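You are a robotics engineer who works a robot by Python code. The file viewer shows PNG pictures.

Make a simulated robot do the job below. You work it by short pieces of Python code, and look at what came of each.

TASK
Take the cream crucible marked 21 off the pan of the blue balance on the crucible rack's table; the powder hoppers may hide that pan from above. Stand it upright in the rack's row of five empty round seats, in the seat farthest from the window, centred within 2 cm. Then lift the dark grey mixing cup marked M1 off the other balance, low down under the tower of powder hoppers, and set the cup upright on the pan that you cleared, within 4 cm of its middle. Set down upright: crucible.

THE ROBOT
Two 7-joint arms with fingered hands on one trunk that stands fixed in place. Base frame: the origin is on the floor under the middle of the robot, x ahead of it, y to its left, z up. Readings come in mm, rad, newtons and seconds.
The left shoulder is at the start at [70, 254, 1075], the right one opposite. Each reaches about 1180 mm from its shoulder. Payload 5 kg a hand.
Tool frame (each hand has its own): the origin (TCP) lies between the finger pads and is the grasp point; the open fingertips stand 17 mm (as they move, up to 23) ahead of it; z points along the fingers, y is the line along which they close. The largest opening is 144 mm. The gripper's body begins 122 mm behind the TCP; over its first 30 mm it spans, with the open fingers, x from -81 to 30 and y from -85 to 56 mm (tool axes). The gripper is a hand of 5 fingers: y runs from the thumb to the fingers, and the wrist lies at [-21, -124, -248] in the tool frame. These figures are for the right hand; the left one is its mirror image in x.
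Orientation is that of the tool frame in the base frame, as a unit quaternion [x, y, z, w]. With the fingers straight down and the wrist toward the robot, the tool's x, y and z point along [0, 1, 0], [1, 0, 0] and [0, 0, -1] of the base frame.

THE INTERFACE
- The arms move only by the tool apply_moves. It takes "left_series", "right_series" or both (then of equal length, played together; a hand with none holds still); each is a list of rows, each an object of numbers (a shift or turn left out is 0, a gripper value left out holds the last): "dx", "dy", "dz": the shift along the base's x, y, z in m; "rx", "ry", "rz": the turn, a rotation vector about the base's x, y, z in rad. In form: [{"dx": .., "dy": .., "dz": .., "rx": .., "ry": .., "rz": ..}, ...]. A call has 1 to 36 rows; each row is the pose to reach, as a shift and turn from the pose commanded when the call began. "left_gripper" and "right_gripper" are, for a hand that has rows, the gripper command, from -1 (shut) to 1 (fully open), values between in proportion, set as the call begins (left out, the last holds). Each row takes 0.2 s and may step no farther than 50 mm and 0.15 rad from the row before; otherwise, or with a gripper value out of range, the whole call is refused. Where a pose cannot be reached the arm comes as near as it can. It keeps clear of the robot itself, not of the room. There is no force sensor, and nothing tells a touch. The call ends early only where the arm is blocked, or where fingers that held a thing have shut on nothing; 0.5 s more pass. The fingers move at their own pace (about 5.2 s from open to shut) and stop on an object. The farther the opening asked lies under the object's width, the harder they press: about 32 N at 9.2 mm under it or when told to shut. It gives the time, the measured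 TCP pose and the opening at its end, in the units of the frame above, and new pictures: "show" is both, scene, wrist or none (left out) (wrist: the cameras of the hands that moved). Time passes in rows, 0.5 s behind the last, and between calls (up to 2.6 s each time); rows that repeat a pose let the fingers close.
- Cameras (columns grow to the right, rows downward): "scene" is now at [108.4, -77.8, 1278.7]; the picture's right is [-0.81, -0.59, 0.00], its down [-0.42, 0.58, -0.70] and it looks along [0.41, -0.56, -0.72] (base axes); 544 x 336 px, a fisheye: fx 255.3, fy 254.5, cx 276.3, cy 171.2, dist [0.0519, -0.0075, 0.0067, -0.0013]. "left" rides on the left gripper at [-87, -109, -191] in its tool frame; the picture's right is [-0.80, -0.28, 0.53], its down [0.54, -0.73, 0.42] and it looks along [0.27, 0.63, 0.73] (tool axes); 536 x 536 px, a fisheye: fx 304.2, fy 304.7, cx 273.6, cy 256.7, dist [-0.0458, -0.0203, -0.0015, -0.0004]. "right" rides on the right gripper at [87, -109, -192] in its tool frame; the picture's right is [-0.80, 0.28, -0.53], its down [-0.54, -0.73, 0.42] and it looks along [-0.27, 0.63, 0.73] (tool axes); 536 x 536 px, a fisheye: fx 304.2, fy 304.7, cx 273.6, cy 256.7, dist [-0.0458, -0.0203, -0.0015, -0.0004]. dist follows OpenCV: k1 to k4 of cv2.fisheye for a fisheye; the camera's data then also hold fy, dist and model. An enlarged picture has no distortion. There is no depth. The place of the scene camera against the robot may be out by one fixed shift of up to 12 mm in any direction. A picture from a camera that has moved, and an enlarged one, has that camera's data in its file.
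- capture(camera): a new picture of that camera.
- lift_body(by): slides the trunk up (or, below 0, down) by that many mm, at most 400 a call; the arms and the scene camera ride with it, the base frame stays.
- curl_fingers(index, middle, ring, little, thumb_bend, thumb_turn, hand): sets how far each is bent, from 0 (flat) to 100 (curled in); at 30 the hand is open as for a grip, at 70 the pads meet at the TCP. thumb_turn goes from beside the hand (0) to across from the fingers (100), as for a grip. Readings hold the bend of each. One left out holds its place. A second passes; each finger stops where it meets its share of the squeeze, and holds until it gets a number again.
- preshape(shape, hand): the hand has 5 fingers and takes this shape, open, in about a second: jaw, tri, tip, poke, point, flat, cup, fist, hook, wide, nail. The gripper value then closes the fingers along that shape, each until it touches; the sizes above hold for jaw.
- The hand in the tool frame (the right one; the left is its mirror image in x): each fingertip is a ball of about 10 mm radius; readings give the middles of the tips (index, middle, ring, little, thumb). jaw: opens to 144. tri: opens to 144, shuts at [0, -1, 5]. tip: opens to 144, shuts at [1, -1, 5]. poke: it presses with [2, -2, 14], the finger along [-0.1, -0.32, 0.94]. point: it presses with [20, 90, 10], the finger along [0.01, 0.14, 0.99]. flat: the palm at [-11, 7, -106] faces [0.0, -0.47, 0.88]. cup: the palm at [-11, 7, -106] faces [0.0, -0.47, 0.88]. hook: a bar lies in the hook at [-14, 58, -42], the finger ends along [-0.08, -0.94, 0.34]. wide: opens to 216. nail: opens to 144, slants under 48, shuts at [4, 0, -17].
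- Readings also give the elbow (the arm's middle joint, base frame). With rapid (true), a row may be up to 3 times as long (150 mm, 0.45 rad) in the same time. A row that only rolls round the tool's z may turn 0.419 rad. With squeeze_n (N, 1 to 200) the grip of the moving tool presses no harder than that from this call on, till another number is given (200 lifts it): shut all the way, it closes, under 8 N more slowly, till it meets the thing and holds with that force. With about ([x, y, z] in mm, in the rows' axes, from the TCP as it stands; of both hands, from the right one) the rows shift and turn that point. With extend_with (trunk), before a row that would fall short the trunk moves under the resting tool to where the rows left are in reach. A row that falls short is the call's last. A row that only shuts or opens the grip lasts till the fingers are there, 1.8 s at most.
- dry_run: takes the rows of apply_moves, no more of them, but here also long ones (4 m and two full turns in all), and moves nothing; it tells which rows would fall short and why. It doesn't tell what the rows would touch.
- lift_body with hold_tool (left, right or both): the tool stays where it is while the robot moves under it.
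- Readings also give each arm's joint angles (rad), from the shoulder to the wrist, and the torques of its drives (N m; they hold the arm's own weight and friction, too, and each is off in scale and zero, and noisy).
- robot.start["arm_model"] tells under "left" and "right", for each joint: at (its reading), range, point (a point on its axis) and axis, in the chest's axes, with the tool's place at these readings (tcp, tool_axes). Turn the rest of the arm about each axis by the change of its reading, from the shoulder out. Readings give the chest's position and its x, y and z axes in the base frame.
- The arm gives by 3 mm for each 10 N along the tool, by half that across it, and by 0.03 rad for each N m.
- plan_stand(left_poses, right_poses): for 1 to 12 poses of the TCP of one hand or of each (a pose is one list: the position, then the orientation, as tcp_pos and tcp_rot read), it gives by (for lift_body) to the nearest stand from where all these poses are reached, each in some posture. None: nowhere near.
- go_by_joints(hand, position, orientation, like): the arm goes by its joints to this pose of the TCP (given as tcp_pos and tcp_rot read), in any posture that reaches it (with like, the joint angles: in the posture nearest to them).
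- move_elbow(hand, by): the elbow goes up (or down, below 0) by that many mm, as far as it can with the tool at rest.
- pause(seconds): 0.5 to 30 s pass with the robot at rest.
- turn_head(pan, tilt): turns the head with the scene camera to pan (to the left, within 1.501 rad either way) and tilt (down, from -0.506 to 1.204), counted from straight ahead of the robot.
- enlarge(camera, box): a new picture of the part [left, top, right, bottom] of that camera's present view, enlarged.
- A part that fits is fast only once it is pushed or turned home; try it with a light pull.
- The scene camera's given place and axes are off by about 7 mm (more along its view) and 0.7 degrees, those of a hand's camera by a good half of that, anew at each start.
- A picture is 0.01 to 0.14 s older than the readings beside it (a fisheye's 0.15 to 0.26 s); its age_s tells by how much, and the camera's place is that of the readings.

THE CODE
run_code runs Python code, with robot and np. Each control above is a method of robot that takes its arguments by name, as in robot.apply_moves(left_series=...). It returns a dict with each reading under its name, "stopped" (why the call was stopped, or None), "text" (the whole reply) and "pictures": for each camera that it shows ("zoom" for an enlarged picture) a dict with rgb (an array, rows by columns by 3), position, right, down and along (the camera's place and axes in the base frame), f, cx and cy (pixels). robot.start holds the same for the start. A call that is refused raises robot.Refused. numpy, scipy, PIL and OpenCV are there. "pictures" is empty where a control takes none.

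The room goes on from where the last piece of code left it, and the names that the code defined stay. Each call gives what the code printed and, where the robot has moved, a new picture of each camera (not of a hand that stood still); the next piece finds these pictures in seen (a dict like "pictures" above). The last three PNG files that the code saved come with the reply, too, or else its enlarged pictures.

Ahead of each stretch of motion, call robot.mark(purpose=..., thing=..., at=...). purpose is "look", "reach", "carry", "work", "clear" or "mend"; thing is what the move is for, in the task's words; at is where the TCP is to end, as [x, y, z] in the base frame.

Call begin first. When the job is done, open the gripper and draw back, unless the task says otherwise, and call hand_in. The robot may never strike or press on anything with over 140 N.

Request:
begin()

```text
The code runs in /workdir/runs/start0.
time_s: 0.0
left_tcp_pos: [555.1, 253.7, 878.8]
left_tcp_rot: [0.707, 0.707, 0.0, -0.001]
left_gripper_width: 143.7
left_shape: jaw
left_bend: [30.0, 30.0, 30.0, 30.0, 30.0, 97.0]
left_fingertips: [[-8.8, 81.3, 5.0], [16.1, 82.1, 5.8], [39.0, 83.0, -0.7], [60.7, 80.0, -26.9], [0.1, -83.7, 2.6]]
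left_joint angles: [0.703, 0.785, -0.375, 2.47, 0.845, -2.011, 0.909]
left_joint torques: [32.95, 11.6, 11.8, 4.86, -1.19, 1.78, 0.34]
left_elbow: [315.2, 573.4, 835.9]
right_tcp_pos: [551.6, -643.6, 879.4]
right_tcp_rot: [0.707, 0.707, 0.0, -0.001]
right_gripper_width: 143.7
right_shape: jaw
right_bend: [30.0, 30.0, 30.0, 30.0, 30.0, 97.0]
right_fingertips: [[9.1, 81.3, 4.9], [-16.0, 82.3, 6.6], [-38.9, 83.2, 0.4], [-60.9, 80.0, -25.5], [0.0, -82.4, 3.8]]
right_joint angles: [-0.251, 1.155, 0.726, 2.004, 1.25, -1.489, 0.141]
right_joint torques: [15.01, 32.47, 14.88, 4.83, -0.1, 2.54, 0.29]
right_elbow: [54.9, -690.7, 906.4]
trunk travel left (down, up): [-173.0, 767.0]
chest position: [2.9, 0.7, 1075.2]
chest axes: [[1.0, 0.0, -0.0022], [0.0, 1.0, 0.0009], [0.0022, -0.0009, 1.0]]
head pan, tilt: [-0.941, 0.798]
at 0 s; pictures: scene, right, left
```

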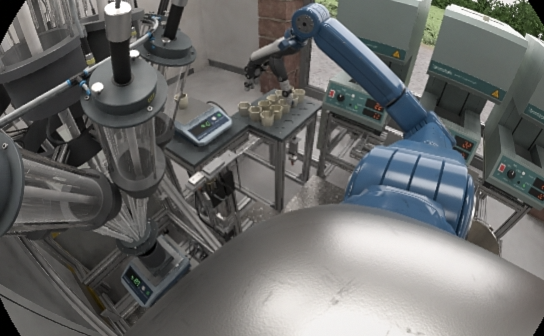

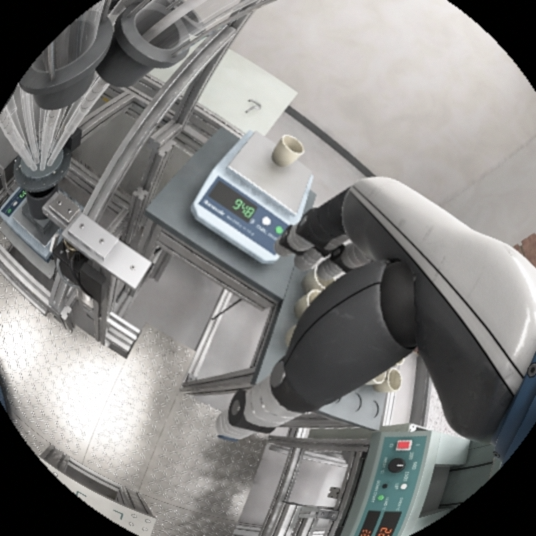

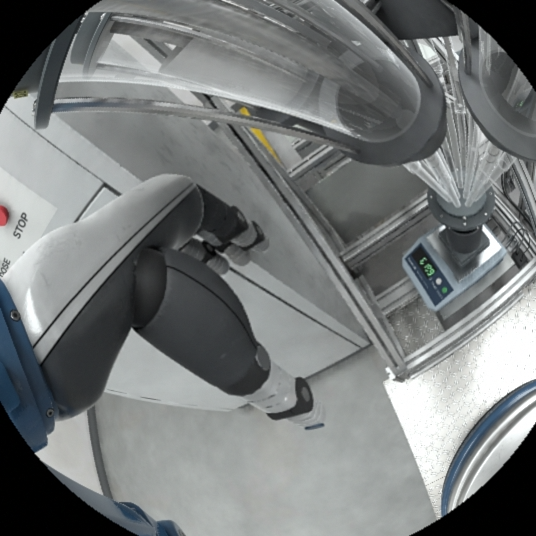

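```python
import numpy as np, cv2, json
from PIL import Image
print(robot.start.keys())
for k,v in robot.start['pictures'].items():
    print(k, {a:(b if a!='rgb' else b.shape) for a,b in v.items()})
print(json.dumps(robot.start['arm_model'], default=str))
r=robot.enlarge(camera='scene', box=[150,60,330,170])
z=r['pictures']['zoom']; print({a:(b if a!='rgb' else b.shape) for a,b in z.items()})
r2=robot.enlarge(camera='scene', box=[90,200,230,320])
```

```text
dict_keys(['stopped', 'text', 'time_s', 'left_tcp_pos', 'left_tcp_rot', 'left_gripper_width', 'left_shape', 'left_bend', 'left_fingertips', 'left_joint angles', 'left_joint torques', 'left_elbow', 'right_tcp_pos', 'right_tcp_rot', 'right_gripper_width', 'right_shape', 'right_bend', 'right_fingertips', 'right_joint angles', 'right_joint torques', 'right_elbow', 'trunk travel left (down, up)', 'chest position', 'chest axes', 'head pan, tilt', 'pictures', 'arm_model'])
scene {'position': array([ 108.4,  -77.8, 1278.7]), 'right': array([-0.8076, -0.5898,  0.0012]), 'down': array([-0.4233,  0.5782, -0.6975]), 'along': array([ 0.4106, -0.5638, -0.7166]), 'f': 255.3, 'cx': 276.3, 'cy': 171.2, 'fy': 254.5, 'dist': array([ 0.0519, -0.0075,  0.0067, -0.0013]), 'model': 'fisheye', 'age_s': 0.175, 'rgb': (336, 544, 3)}
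right {'position': array([ 443.2, -555.9, 1068.8]), 'right': array([ 0.2849, -0.7973,  0.5321]), 'down': array([-0.7274, -0.5413, -0.4217]), 'along': array([ 0.6243, -0.2669, -0.7341]), 'f': 304.2, 'cx': 273.6, 'cy': 256.7, 'fy': 304.7, 'dist': array([-0.0458, -0.0203, -0.0015, -0.0004]), 'model': 'fisheye', 'age_s': 0.23, 'rgb': (536, 536, 3)}
left {'position': array([ 447.9,  163.6, 1069.1]), 'right': array([-0.2846, -0.7949, -0.5358]), 'down': array([-0.7255,  0.544 , -0.4216]), 'along': array([ 0.6266,  0.2688, -0.7316]), 'f': 304.2, 'cx': 273.6, 'cy': 256.7, 'fy': 304.7, 'dist': array([-0.0458, -0.0203, -0.0015, -0.0004]), 'model': 'fisheye', 'age_s': 0.229, 'rgb': (536, 536, 3)}
{"left": {"at": [0.70354, 0.78505, -0.3749, 2.47051, 0.84561, -2.00992, 0.91001], "range": [[-1.15192, 2.96706], [-0.40143, 2.56563], [-2.56563, 2.56563], [0.03491, 2.51327], [-2.86234, 2.86234], [-2.00713, 2.00713], [-3.00197, 3.00197]], "point": [[67.7, 172.7, 0.2], [67.7, 254.7, 0.1], [132.1, 353.9, -75.6], [313.2, 576.2, -237.9], [373.0, 485.8, -145.2], [427.5, 276.1, 53.2], [460.8, 276.0, 9.3]], "axis": [[0.0, -1.0, 0.0009], [0.7612, 0.0006, 0.6485], [-0.4588, -0.7064, 0.5391], [0.1479, -0.6589, -0.7375], [-0.1856, 0.714, -0.6751], [-0.6289, -0.6142, -0.4767], [-0.6045, 0.0007, 0.7966]], "slides": [false, false, false, false, false, false, false], "tcp": [552.6, 254.5, -194.6], "tool_axes": [[0.0, 1.0, -0.0009], [1.0, 0.0001, 0.0034], [0.0034, -0.0009, -1.0]]}, "right": {"at": [-0.2508, 1.15506, 0.72606, 2.00399, 1.24896, -1.48946, 0.14155], "range": [[-1.15192, 2.96706], [-0.40143, 2.56563], [-2.56563, 2.56563], [0.03491, 2.51327], [-2.86234, 2.86234], [-2.00713, 2.00713], [-3.00197, 3.00197]], "point": [[67.7, -170.7, 0.5], [67.7, -252.7, 0.5], [53.7, -381.2, -54.3], [51.9, -690.5, -168.0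], [177.1, -704.1, -101.0], [422.5, -662.6, 55.1], [455.7, -662.7, 11.3]], "axis": [[0.0, -1.0, 0.0009], [-0.9693, 0.0002, 0.246], [-0.0993, -0.9152, -0.3905], [-0.4752, -0.3012, 0.8267], [0.8352, 0.1412, 0.5315], [0.1123, -0.9899, 0.0865], [0.6045, -0.001, -0.7966]], "slides": [false, false, false, false, false, false, false], "tcp": [547.6, -641.6, -192.7], "tool_axes": [[0.0001, 1.0, -0.0012], [1.0, -0.0001, 0.0033], [0.0033, -0.0012, -1.0]]}}
{'position': array([ 108.4,  -77.8, 1278.7]), 'right': array([-0.8076, -0.5898,  0.0012]), 'down': array([-0.4233,  0.5782, -0.6975]), 'along': array([ 0.4106, -0.5638, -0.7166]), 'f': 687.6, 'cx': 388.7, 'cy': 445.2, 'age_s': 0.175, 'rgb': (544, 544, 3)}
at 0 s; pictures: 002_zoom.png, 003_zoom.png
```

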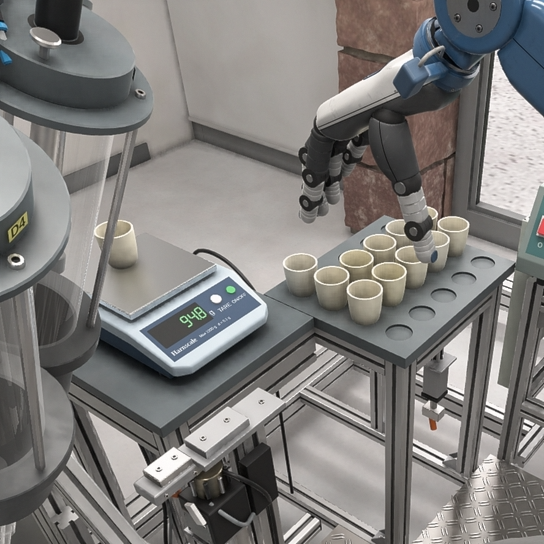

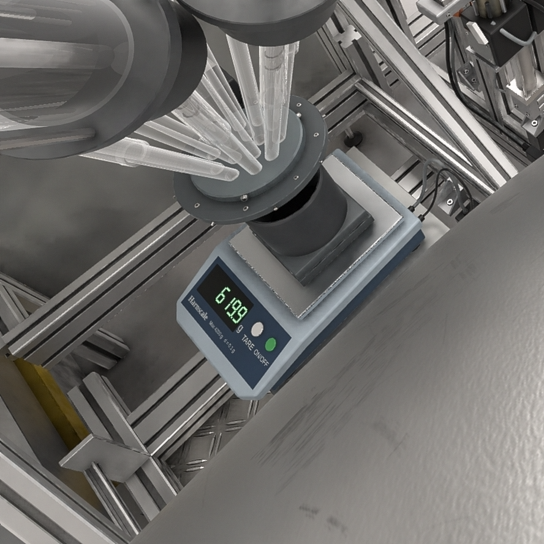

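```python
from scipy.spatial.transform import Rotation as Rot
from scipy.optimize import least_squares
np.set_printoptions(precision=3, suppress=True, linewidth=160)
P={}
def zoom(name,cam,box):
    r=robot.enlarge(camera=cam, box=box); P[name]=r['pictures']['zoom']; 
    z=P[name]; print(name, {a:(b if a!='rgb' else b.shape) for a,b in z.items()}); return z
P['s0']=robot.start['pictures']['scene'];P['r0']=robot.start['pictures']['right'];P['l0']=robot.start['pictures']['left']
P['sA']=r['pictures']['zoom'];P['sB']=r2['pictures']['zoom']
def ray(p,u,v):
    if isinstance(p,str): p=P[p]
    x=(u-p['cx'])/p['f']; y=(v-p['cy'])/p.get('fy',p['f'])
    if p.get('model')=='fisheye':
        td=np.hypot(x,y); k=p['dist']; t=td
        for i in range(30):
            f=t*(1+k[0]*t**2+k[1]*t**4+k[2]*t**6+k[3]*t**8)-td
            t-=f/(1+3*k[0]*t**2+5*k[1]*t**4+7*k[2]*t**6+9*k[3]*t**8)
        d=np.array([x/td*np.sin(t),y/td*np.sin(t),np.cos(t)]) if td>1e-9 else np.array([0,0,1.])
    else: d=np.array([x,y,1.])
    d=d[0]*np.array(p['right'])+d[1]*np.array(p['down'])+d[2]*np.array(p['along'])
    return np.array(p['position'],float), d/np.linalg.norm(d)
def proj(p,X):
    if isinstance(p,str): p=P[p]
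    X=np.atleast_2d(X)-p['position']
    x=X@p['right'];y=X@p['down'];z=X@p['along']
    if p.get('model')=='fisheye':
        rr=np.hypot(x,y); t=np.arctan2(rr,z);k=p['dist']
        td=t*(1+k[0]*t**2+k[1]*t**4+k[2]*t**6+k[3]*t**8)
        a=x/rr*td;b=y/rr*td
    else: a=x/z;b=y/z
    return np.stack([a*p['f']+p['cx'],b*p.get('fy',p['f'])+p['cy']],1)
def tri(*obs):
    A=np.zeros((3,3));b=np.zeros(3);R=[]
    for n,u,v in obs:
        o,d=ray(n,u,v);M=np.eye(3)-np.outer(d,d);A+=M;b+=M@o;R.append((o,M))
    X=np.linalg.solve(A,b)
    return X,[round(float(np.linalg.norm(M@(X-o))),1) for o,M in R]
def onz(n,u,v,z):
    o,d=ray(n,u,v); return o+d*(z-o[2])/d[2]
zoom('rA','right',[180,110,340,270]);
zoom('lA','left',[390,180,530,320]);
zoom('rB','right',[0,140,140,280]);
```

```text
rA {'position': array([ 443.2, -555.9, 1068.8]), 'right': array([ 0.285, -0.797,  0.532]), 'down': array([-0.727, -0.541, -0.422]), 'along': array([ 0.624, -0.267, -0.734]), 'f': 893.0, 'cx': 316.3, 'cy': 495.0, 'age_s': 0.23, 'rgb': (536, 536, 3)}
lA {'position': array([ 447.9,  163.6, 1069.1]), 'right': array([-0.285, -0.795, -0.536]), 'down': array([-0.726,  0.544, -0.422]), 'along': array([ 0.627,  0.269, -0.732]), 'f': 605.6, 'cx': -245.9, 'cy': 289.8, 'age_s': 0.229, 'rgb': (536, 536, 3)}
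rB {'position': array([ 443.2, -555.9, 1068.8]), 'right': array([ 0.285, -0.797,  0.532]), 'down': array([-0.727, -0.541, -0.422]), 'along': array([ 0.624, -0.267, -0.734]), 'f': 455.0, 'cx': 752.4, 'cy': 400.4, 'age_s': 0.23, 'rgb': (536, 536, 3)}
at 0 s; pictures: 004_zoom.png, 005_zoom.png, 006_zoom.png
```

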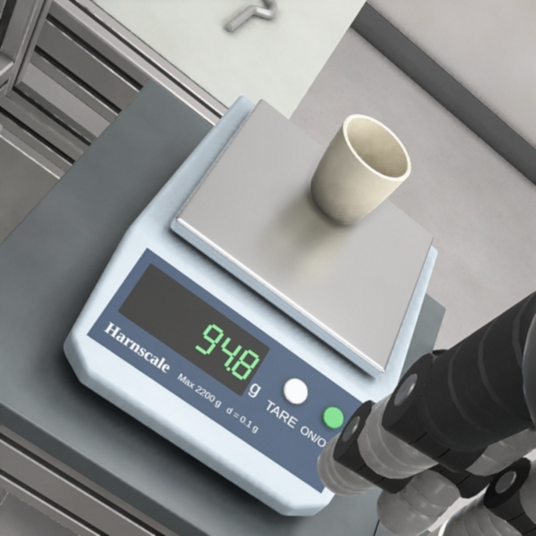

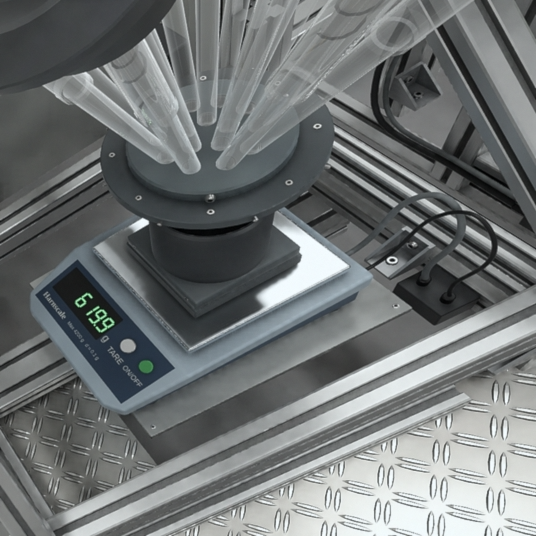

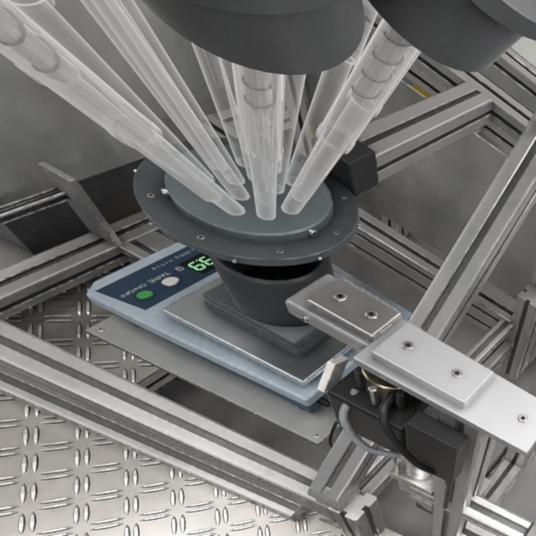

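```python
print('low green',tri(('sB',271,344),('lA',146,367),('rB',145,295)), tri(('lA',146,367),('rB',145,295)))
print('low white',tri(('sB',257,329),('lA',128,346),('rB',170,281)))
print('pan corner',tri(('sB',301,317),('lA',191,347),('rB',164,309)))
print('pan corner2',tri(('sB',402,216),('lA',349,266),('rB',304,381)))
print('block corner',tri(('sB',303,277),('lA',195,301),('rB',204,293)))
print('block corner2',tri(('sB',371,216),('lA',299,247),('rB',296,343)))
print('up green',tri(('sA',231,290),('rA',334,417)))
print('up white',tri(('sA',216,299),('rA',295,390)))
print('up pan corner near-right',tri(('sA',216,265),('rA',384,371)))
print('up pan corner near-left',tri(('sA',131,314),('rA',175,218)))
print('up pan corner far-right',tri(('sA',147,233),('rA',434,236)))
print('crucible top',tri(('sA',113,229),('rA',377,146)))
zoom('sC','scene',[230,80,320,150]);
zoom('sD','scene',[165,85,235,150]);
zoom('sE','scene',[120,225,185,290]);
```

```text
low green (array([710.351,  24.762, 227.324]), [12.8, 7.9, 9.2]) (array([708.637,  30.605, 213.926]), [3.5, 3.5])
low white (array([742.943,  25.2  , 228.534]), [12.8, 7.7, 9.2])
pan corner (array([696.506, -21.486, 253.272]), [10.0, 6.5, 7.9])
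pan corner2 (array([ 698.264, -196.846,  250.779]), [12.8, 8.3, 7.8])
block corner (array([727.549, -52.04 , 284.704]), [9.7, 7.7, 6.2])
block corner2 (array([ 728.05 , -166.066,  278.699]), [7.8, 5.9, 5.0])
up green (array([ 867.908, -697.048,  656.578]), [6.1, 6.1])
up white (array([ 867.666, -664.325,  656.848]), [6.6, 6.6])
up pan corner near-right (array([ 911.959, -711.543,  678.42 ]), [6.4, 6.4])
up pan corner near-left (array([ 910.178, -539.18 ,  679.772]), [7.6, 7.6])
up pan corner far-right (array([1084.615, -712.933,  677.918]), [6.1, 6.1])
crucible top (array([1037.928, -625.633,  736.234]), [7.9, 7.9])
sC {'position': array([ 108.4,  -77.8, 1278.7]), 'right': array([-0.808, -0.59 ,  0.001]), 'down': array([-0.423,  0.578, -0.698]), 'along': array([ 0.411, -0.564, -0.717]), 'f': 1474.2, 'cx': 279.6, 'cy': 610.0, 'age_s': 0.175, 'rgb': (544, 544, 3)}
sD {'position': array([ 108.4,  -77.8, 1278.7]), 'right': array([-0.808, -0.59 ,  0.001]), 'down': array([-0.423,  0.578, -0.698]), 'along': array([ 0.411, -0.564, -0.717]), 'f': 1730.1, 'cx': 826.3, 'cy': 665.4, 'age_s': 0.175, 'rgb': (544, 544, 3)}
sE {'position': array([ 108.4,  -77.8, 1278.7]), 'right': array([-0.808, -0.59 ,  0.001]), 'down': array([-0.423,  0.578, -0.698]), 'along': array([ 0.411, -0.564, -0.717]), 'f': 1495.8, 'cx': 1105.9, 'cy': -315.9, 'age_s': 0.175, 'rgb': (544, 544, 3)}
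at 0 s; pictures: 007_zoom.png, 008_zoom.png, 009_zoom.png
```

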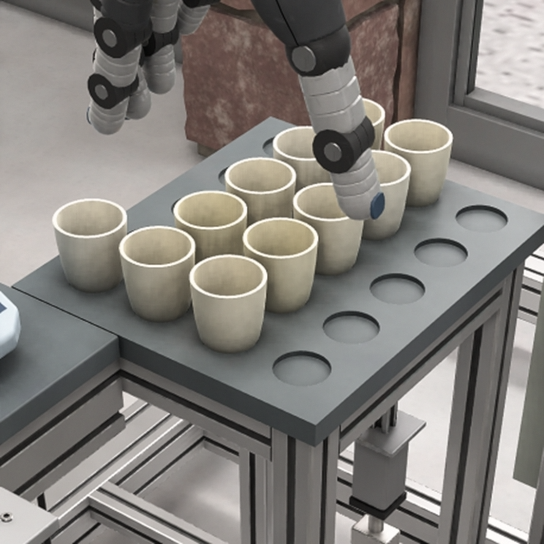

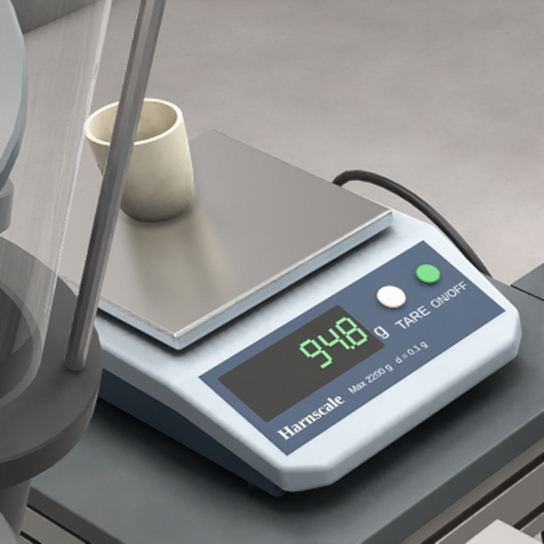

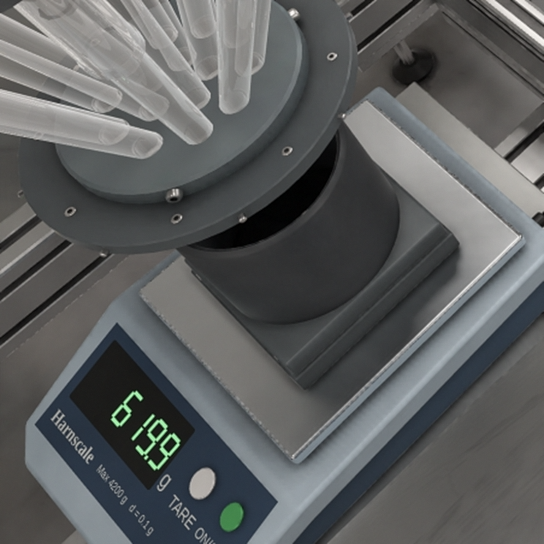

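```python
zoom('sF','scene',[0,0,230,230]);
zoom('sG','scene',[250,0,480,200]);
zoom('sH','scene',[130,120,290,280]);
```

```text
sF {'position': array([ 108.4,  -77.8, 1278.7]), 'right': array([-0.808, -0.59 ,  0.001]), 'down': array([-0.423,  0.578, -0.698]), 'along': array([ 0.411, -0.564, -0.717]), 'f': 216.9, 'cx': 465.0, 'cy': 465.0, 'age_s': 0.175, 'rgb': (544, 544, 3)}
sG {'position': array([ 108.4,  -77.8, 1278.7]), 'right': array([-0.808, -0.59 ,  0.001]), 'down': array([-0.423,  0.578, -0.698]), 'along': array([ 0.411, -0.564, -0.717]), 'f': 419.9, 'cx': 49.7, 'cy': 450.8, 'age_s': 0.175, 'rgb': (544, 544, 3)}
sH {'position': array([ 108.4,  -77.8, 1278.7]), 'right': array([-0.808, -0.59 ,  0.001]), 'down': array([-0.423,  0.578, -0.698]), 'along': array([ 0.411, -0.564, -0.717]), 'f': 746.4, 'cx': 501.6, 'cy': 168.7, 'age_s': 0.175, 'rgb': (544, 544, 3)}
at 0 s; pictures: 010_zoom.png, 011_zoom.png, 012_zoom.png
```

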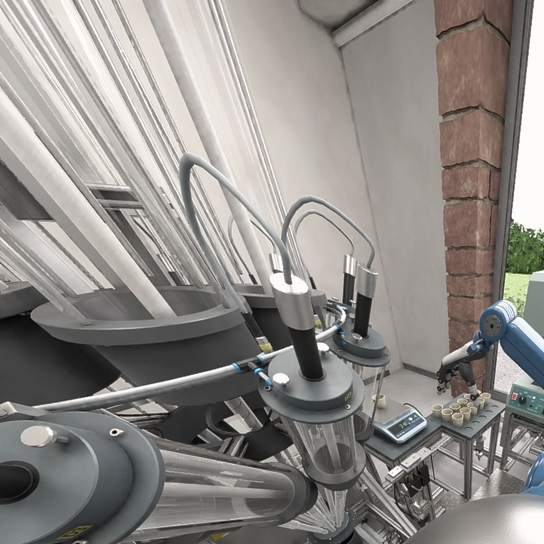

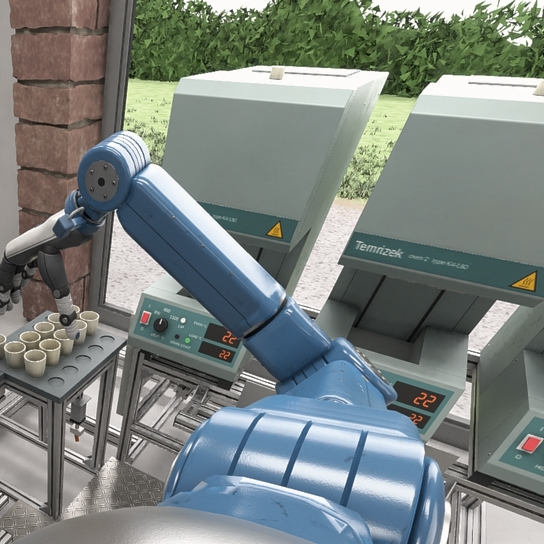

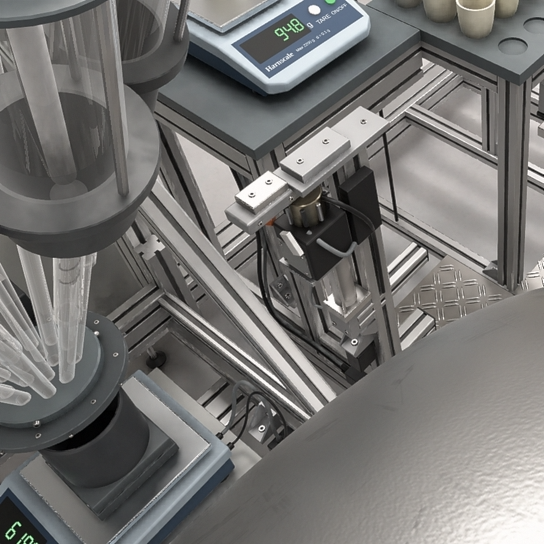

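```python
zoom('rC','right',[10,0,250,220]);
zoom('rD','right',[260,250,440,440]);
zoom('rE','right',[30,180,210,370]);
```

```text
rC {'position': array([ 443.2, -555.9, 1068.8]), 'right': array([ 0.285, -0.797,  0.532]), 'down': array([-0.727, -0.541, -0.422]), 'along': array([ 0.624, -0.267, -0.734]), 'f': 259.4, 'cx': 556.1, 'cy': 556.1, 'age_s': 0.23, 'rgb': (536, 536, 3)}
rD {'position': array([ 443.2, -555.9, 1068.8]), 'right': array([ 0.285, -0.797,  0.532]), 'down': array([-0.727, -0.541, -0.422]), 'along': array([ 0.624, -0.267, -0.734]), 'f': 617.0, 'cx': 47.1, 'cy': 15.2, 'age_s': 0.23, 'rgb': (536, 536, 3)}
rE {'position': array([ 443.2, -555.9, 1068.8]), 'right': array([ 0.285, -0.797,  0.532]), 'down': array([-0.727, -0.541, -0.422]), 'along': array([ 0.624, -0.267, -0.734]), 'f': 526.0, 'cx': 647.9, 'cy': 213.3, 'age_s': 0.23, 'rgb': (536, 536, 3)}
at 0 s; pictures: 013_zoom.png, 014_zoom.png, 015_zoom.png
```

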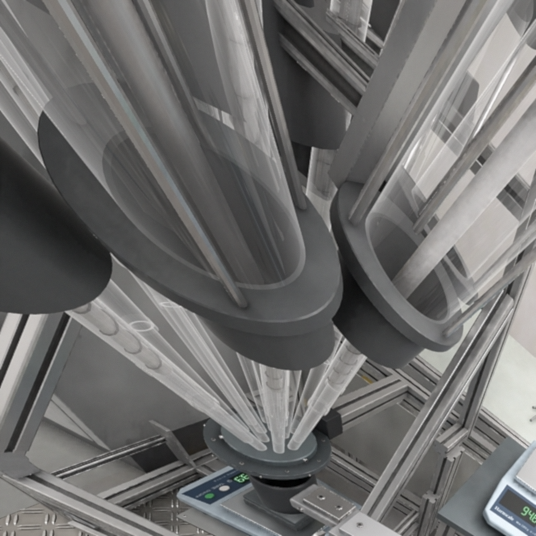

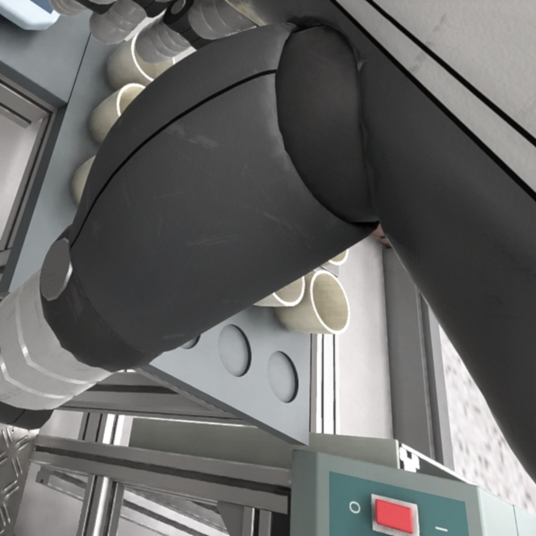

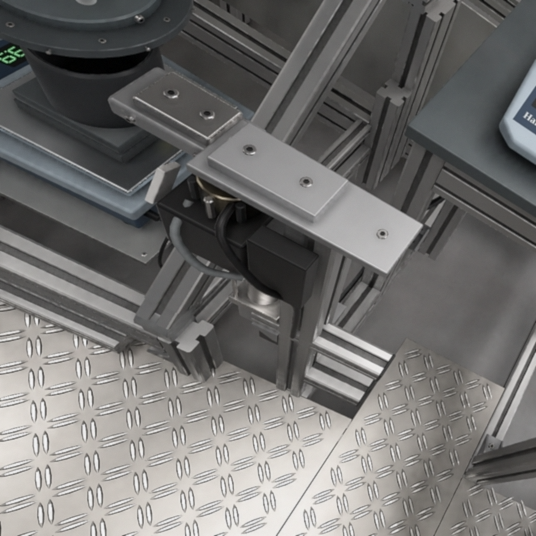

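```python
S=robot.start
def TR(s,h='right'): return np.array(s[h+'_tcp_pos'],float), Rot.from_quat(s[h+'_tcp_rot']).as_matrix()
def tips(s,h='right'):
    p,R=TR(s,h); return p+np.array(s[h+'_fingertips'])@R.T
def show(name,pts=None,lines=None,box=None,scale=2,fn=None,grid=0,balls=None):
    p=P[name]; im=np.ascontiguousarray(p['rgb']).copy()
    H,W=im.shape[:2]
    if box is None: box=[0,0,W,H]
    im=cv2.resize(im[box[1]:box[3],box[0]:box[2]],None,fx=scale,fy=scale,interpolation=cv2.INTER_CUBIC)
    def tp(uv): return tuple(int(round(c)) for c in np.clip(((np.array(uv)-box[:2]+0.5)*scale-0.5),-1e4,1e4))
    if grid:
        for g in range(0,max(W,H),grid):
            if box[0]<=g<box[2]:
                x=tp((g,0))[0]; cv2.line(im,(x,0),(x,8),(255,0,0),1); cv2.putText(im,str(g),(x+2,18),0,0.4,(255,0,0),1)
            if box[1]<=g<box[3]:
                y=tp((0,g))[1]; cv2.line(im,(0,y),(8,y),(255,0,0),1); cv2.putText(im,str(g),(10,y+4),0,0.4,(255,0,0),1)
    if pts is not None:
        for uv in proj(p,np.array(pts,float)): cv2.drawMarker(im,tp(uv),(255,0,0),cv2.MARKER_CROSS,9,1)
    if balls is not None:
        for c,rad in balls:
            uv=proj(p,c)[0]; d=c-p['position']; n=np.cross(d,p['down']); n/=np.linalg.norm(n); m=np.cross(d,n); m/=np.linalg.norm(m)
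            a=np.linspace(0,2*np.pi,40); uvs=proj(p,c+rad*(np.outer(np.cos(a),n)+np.outer(np.sin(a),m)))
            for i in range(len(uvs)-1): cv2.line(im,tp(uvs[i]),tp(uvs[i+1]),(255,255,0),1,cv2.LINE_AA)
    if lines is not None:
        cols=[(0,255,0),(255,0,255),(0,200,255),(255,128,0)]
        for j,L in enumerate(lines):
            L=np.array(L,float); uvs=proj(p,L); ok=((L-p['position'])@p['along'])>(5 if p.get('model')!='fisheye' else -20)
            for i in range(len(uvs)-1):
                if ok[i] and ok[i+1]: cv2.line(im,tp(uvs[i]),tp(uvs[i+1]),cols[j%4],1,cv2.LINE_AA)
    Image.fromarray(im).save(fn or f'v_{name}.png')
def circ(c,rad,n=(0,0,1),N=60):
    n=np.array(n,float);n/=np.linalg.norm(n);a=np.cross(n,[1,0,0.01]);a/=np.linalg.norm(a);b=np.cross(n,a);t=np.linspace(0,2*np.pi,N)
    return np.array(c)+rad*(np.outer(np.cos(t),a)+np.outer(np.sin(t),b))
show('sC',balls=[(t,10) for t in tips(S)],grid=50)
show('r0',balls=[(t,10) for t in tips(S)],grid=50)
show('l0',balls=[(t,10) for t in tips(S,'left')],grid=50)
```

```text
at 0 s; pictures: v_sC.png, v_r0.png, v_l0.png
```

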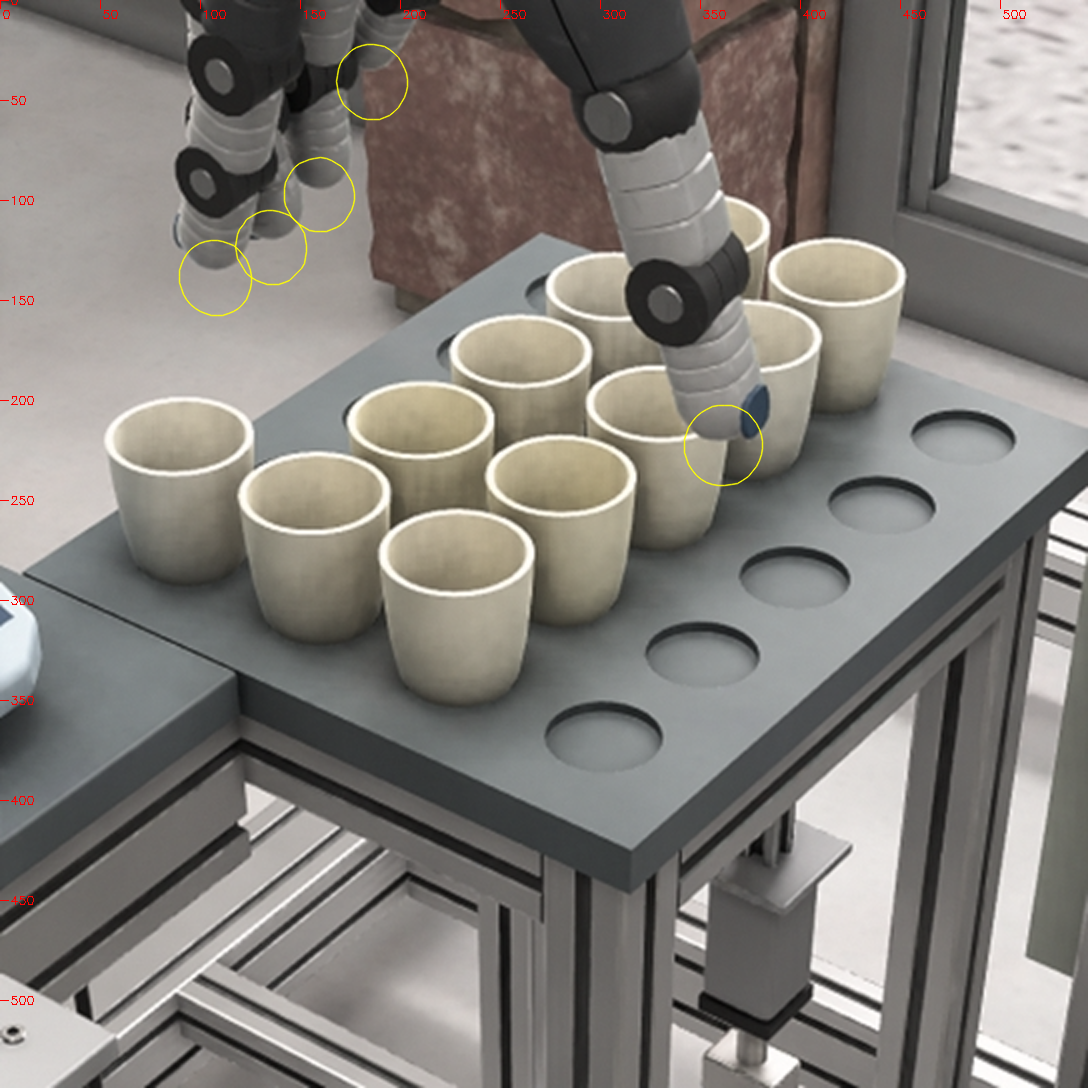

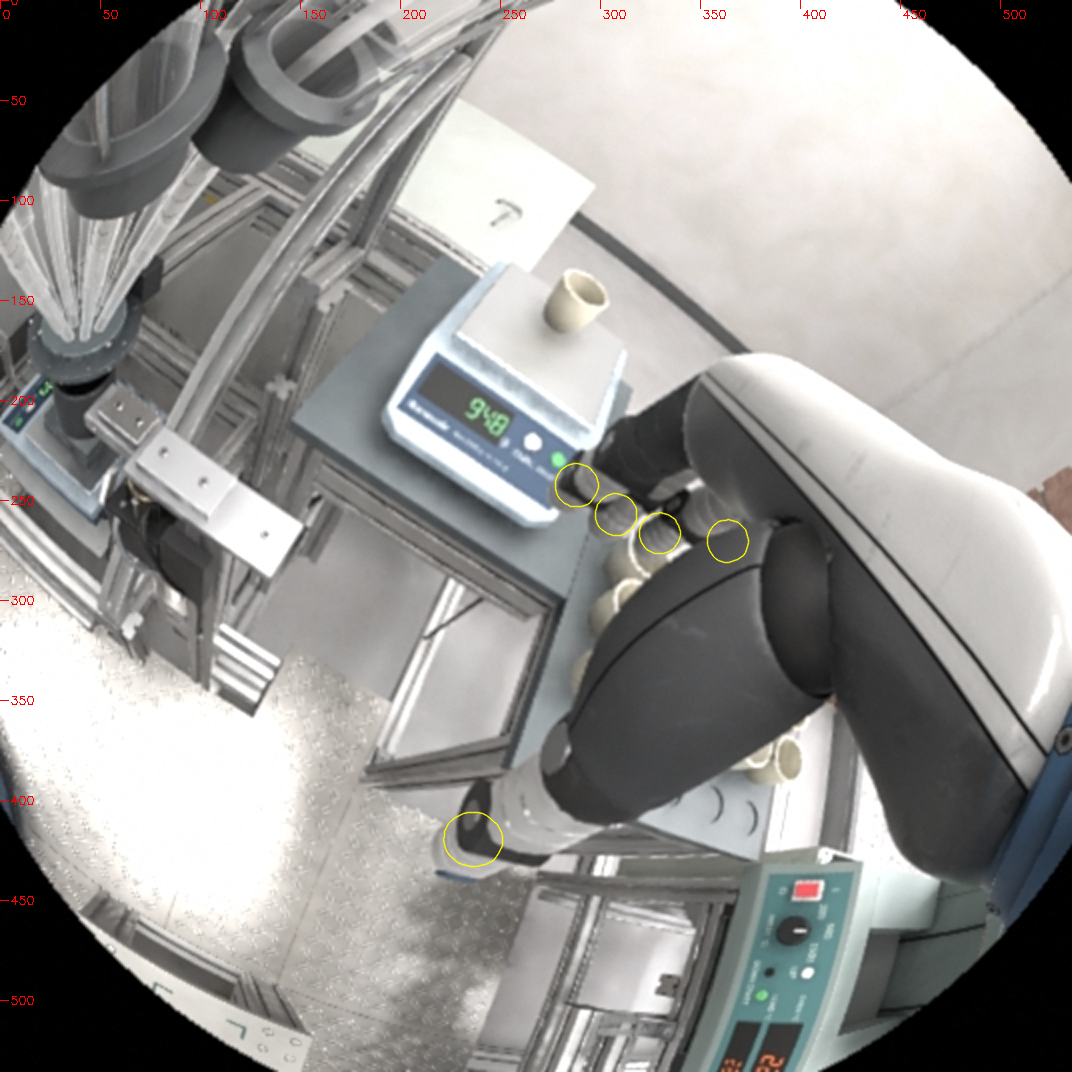

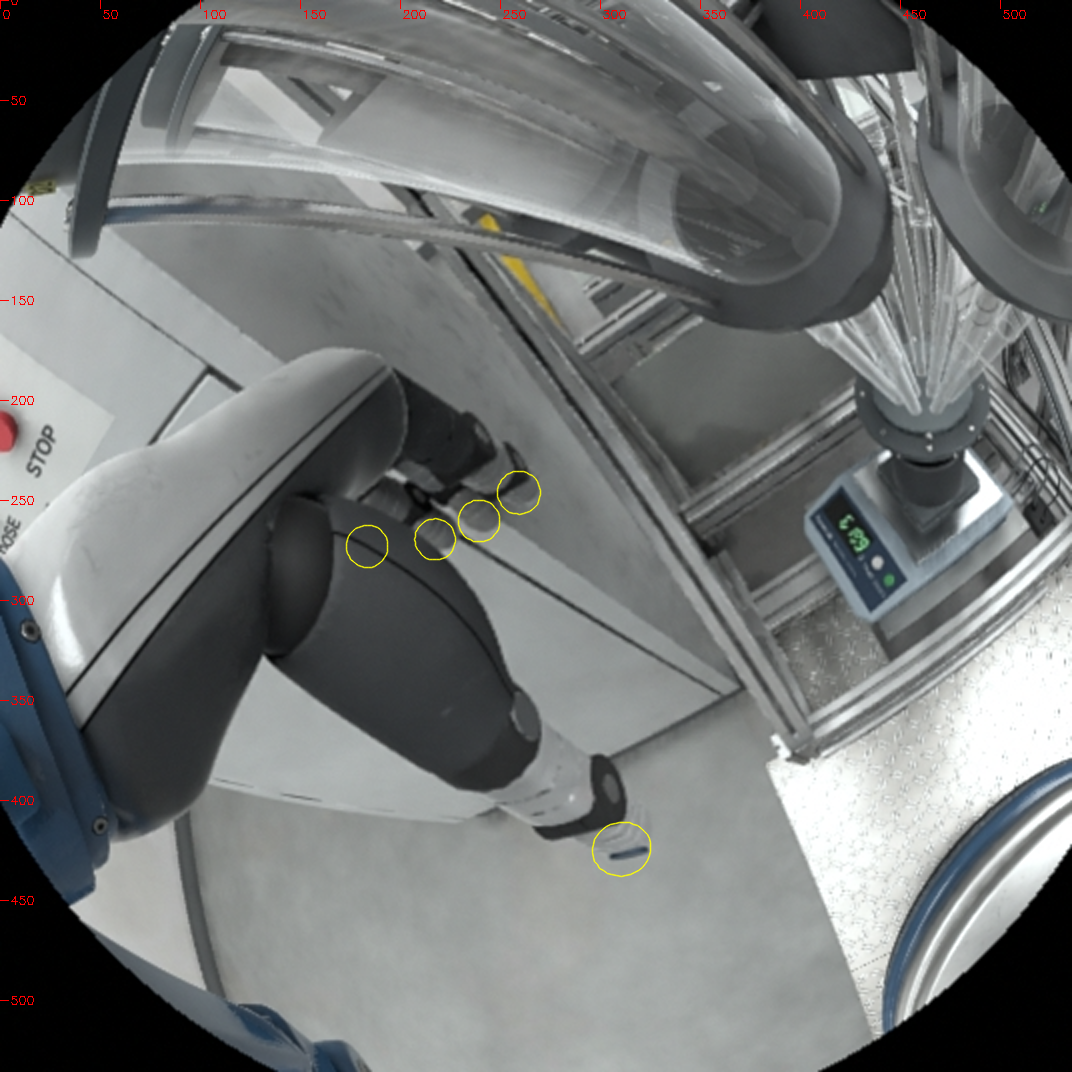

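```python
import copy
RAW={}
CAL={'s':np.zeros(6),'r':np.zeros(6),'l':np.zeros(6),'shift':np.zeros(3)}
def corrected(n,cal):
    p=dict(RAW[n]); c=cal[n[0]]
    R=np.stack([p['right'],p['down'],p['along']],1)
    U,_,Vt=np.linalg.svd(R);R=U@Vt
    pos=p['position']+R@c[:3]+(cal['shift'] if n[0]=='s' else 0)
    R=R@Rot.from_rotvec(c[3:]).as_matrix()
    p.update(position=pos,right=R[:,0],down=R[:,1],along=R[:,2]); return p
def sync():
    for n in P:
        if n not in RAW: RAW[n]=P[n]
        P[n]=corrected(n,CAL)
def keep(n,p): RAW[n]=p; P[n]=corrected(n,CAL)
def zoom(name,cam,box):
    r=robot.enlarge(camera=cam, box=[int(b) for b in box]); keep(name,r['pictures']['zoom'])
sync()
OBS={
'lgreen':[('sE',231,517),('lA',146,367),('rB',145,295)],
'lwhite':[('sE',202,484),('lA',128,346),('rB',170,281)],
'lpan1':[('sE',296,461),('lA',191,347),('rB',164,309)],
'lpan2':[('sE',523,237),('lA',349,266),('rB',304,381)],
'lpan3':[('sE',139,292),('lA',93,249)],
'ugreen':[('sD',428,273),('rA',334,417)],
'uwhite':[('sD',391,296),('rA',295,390)],
'upan1':[('sD',391,210),('rA',384,371)],
'upan2':[('sD',176,336),('rA',175,218)],
'upan3':[('sD',215,130),('rA',434,236)],
'scr1':[('sH',252,196),('rE',171,94)],
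'scr2':[('sH',269,182),('rE',208,115)],
'scr3':[('sH',300,161),('rE',250,149)],
'scr4':[('sH',325,142),('rE',307,182)],
'scr5':[('sH',364,121),('rE',382,234)],
'tabc':[('sH',251,152),('rE',408,128)],
'seat5':[('sC',481.5,218),('rD',283,376)],
'seat4':[('sC',441,252),('rD',235,350)],
}
t=tips(S)
KN=[(t[0],('sC',105,115)),(t[1],('sC',132,100)),(t[2],('sC',159,76)),(t[4],('sC',358,200))]
def BA(verbose=True):
    names=list(OBS); X0=np.array([tri(*OBS[k])[0] for k in names])
    used={o[0] for k in names for o in OBS[k]}|{o[0] for _,o in KN}
    def unpack(x): return {'s':x[0:6]*[1,1,1,.001,.001,.001],'r':x[6:12]*[1,1,1,.001,.001,.001],'l':x[12:18]*[1,1,1,.001,.001,.001],'shift':x[18:21]}, x[21:].reshape(-1,3)
    def res(x):
        cal,X=unpack(x); C={n:corrected(n,cal) for n in used}; r=[]
        for k,Xk in zip(names,X):
            for n,u,v in OBS[k]:
                sg=np.hypot(1.0,C[n]['f']*0.0015); r+=list((proj(C[n],Xk)[0]-[u,v])/sg)
        for Xk,(n,u,v) in KN:
            sg=C[n]['f']*2.5/np.linalg.norm(Xk-C[n]['position']); r+=list((proj(C[n],Xk)[0]-[u,v])/sg)
        r+=list(x[0:6]/[4,4,7,8,8,8])+list(x[6:12]/[2.3,2.3,4,4.5,4.5,4.5])+list(x[12:18]/[2.3,2.3,4,4.5,4.5,4.5])+list(x[18:21]/5)
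        return np.array(r)
    sol=least_squares(res,np.r_[np.zeros(21),X0.ravel()])
    cal,X=unpack(sol.x); CAL.update(cal); sync()
    if verbose:
        print('cost',sol.cost,CAL)
        for k in names: print(k,*tri(*OBS[k]))
BA()
robot.mark(purpose='look',thing='mixing cup M1 and the tower of powder hoppers',at=list(S['right_tcp_pos']))
s=robot.turn_head(pan=-0.3,tilt=0.75); keep('s1',s['pictures']['scene']); print(s['text'])
show('s1',grid=50)
```

```text
cost 11.50170277814032 {'s': array([ 0.869,  3.224, -0.792, -0.005,  0.001, -0.005]), 'r': array([ 0.434, -2.548,  3.003,  0.002, -0.001,  0.002]), 'l': array([ 0.194, -0.088, -2.65 ,  0.002,  0.003, -0.   ]), 'shift': array([-3.395,  2.34 , -3.223])}
lgreen [708.849  27.64  221.732] [1.0, 0.5, 0.7]
lwhite [741.407  27.843 222.742] [0.5, 0.2, 0.4]
lpan1 [694.697 -18.255 247.55 ] [3.0, 2.4, 0.9]
lpan2 [ 695.683 -195.303  245.819] [1.6, 0.7, 1.5]
lpan3 [870.384 -15.426 248.945] [1.5, 1.5]
ugreen [ 884.186 -702.922  636.089] [0.1, 0.1]
uwhite [ 882.269 -668.581  637.588] [0.1, 0.1]
upan1 [ 926.903 -716.655  660.601] [0.2, 0.2]
upan2 [ 923.401 -538.716  662.776] [0.3, 0.3]
upan3 [1101.521 -715.991  661.622] [1.1, 1.1]
scr1 [ 636.049 -349.649  671.454] [0.1, 0.1]
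scr2 [ 636.117 -374.148  672.298] [0.4, 0.4]
scr3 [ 625.059 -411.447  681.731] [0.1, 0.1]
scr4 [ 626.066 -450.714  679.813] [0.3, 0.3]
scr5 [ 623.855 -510.082  670.208] [0.2, 0.2]
tabc [ 790.846 -451.059  564.215] [2.5, 2.5]
seat5 [  645.374 -1123.788   568.7  ] [0.2, 0.2]
seat4 [  644.484 -1053.675   569.587] [0.1, 0.1]
time_s: 1.4
left_tcp_pos: [555.1, 253.8, 878.5]
left_tcp_rot: [0.707, 0.707, 0.0, -0.001]
left_gripper_width: 143.7
left_shape: jaw
left_bend: [30.0, 30.0, 30.0, 30.0, 30.0, 97.0]
left_fingertips: [[-8.8, 81.3, 5.0], [16.1, 82.1, 5.8], [39.0, 83.0, -0.7], [60.7, 80.0, -26.9], [0.1, -83.7, 2.6]]
left_joint angles: [0.703, 0.785, -0.375, 2.471, 0.846, -2.011, 0.911]
left_joint torques: [32.37, 11.45, 12.55, 3.49, -1.14, 1.81, 0.23]
left_elbow: [313.6, 575.1, 838.2]
right_tcp_pos: [551.8, -643.5, 879.4]
right_tcp_rot: [0.707, 0.707, 0.0, -0.001]
right_gripper_width: 143.7
right_shape: jaw
right_bend: [30.0, 30.0, 30.0, 30.0, 30.0, 97.0]
right_fingertips: [[9.1, 81.3, 4.9], [-16.0, 82.3, 6.6], [-38.9, 83.2, 0.4], [-60.9, 80.0, -25.5], [0.0, -82.4, 3.8]]
right_joint angles: [-0.251, 1.155, 0.726, 2.004, 1.25, -1.491, 0.141]
right_joint torques: [14.9, 32.81, 14.92, 4.58, -0.09, 2.51, 0.31]
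right_elbow: [54.9, -690.7, 906.4]
trunk travel left (down, up): [-173.0, 767.0]
chest position: [1.4, -1.1, 1075.4]
chest axes: [[1.0, 0.0, -0.0023], [0.0, 1.0, 0.0009], [0.0023, -0.0009, 1.0]]
head pan, tilt: [-0.3, 0.75]
at 1 s; pictures: scene, v_s1.png
```

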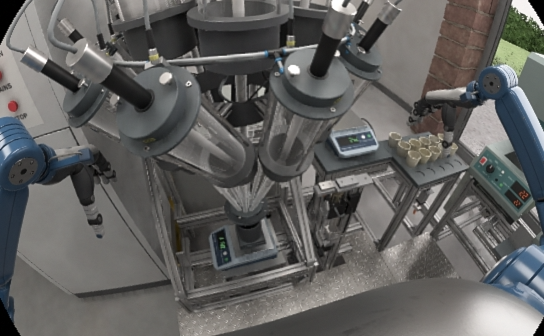

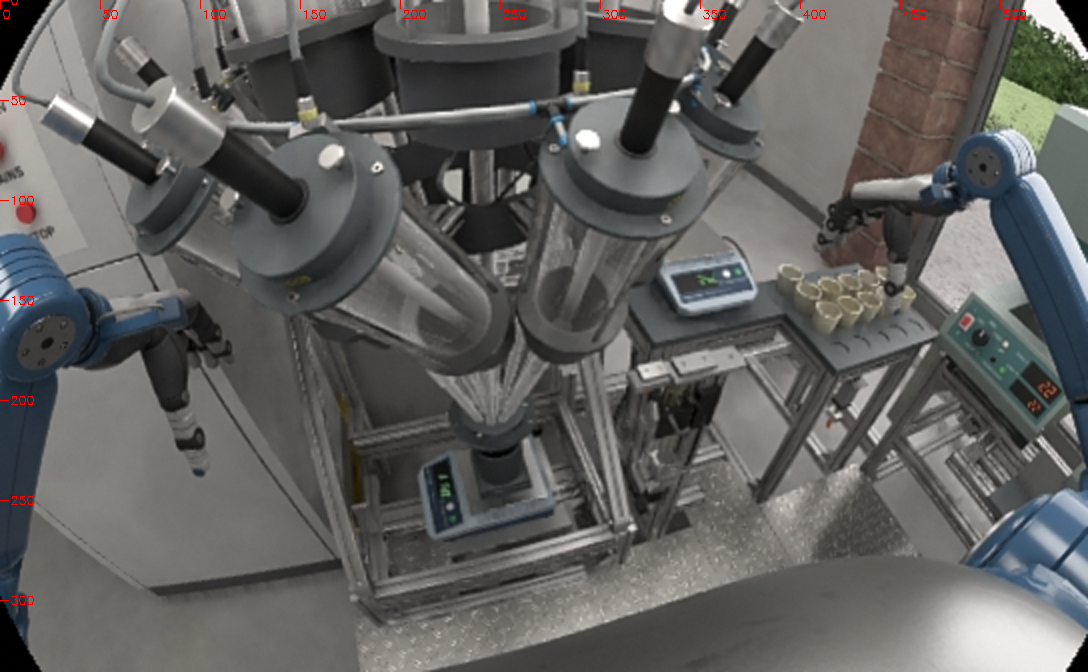

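```python
print(P['s1']['position'])
zoom('s1A','scene',[150,160,340,325]); zoom('s1B','scene',[200,195,290,280]); zoom('s1C','scene',[220,0,410,190])
show('s1A',grid=50);show('s1B',grid=50);show('s1C',grid=50)
```

```text
[ 139.989  -27.764 1278.067]
at 1 s; pictures: v_s1A.png, v_s1B.png, v_s1C.png
```

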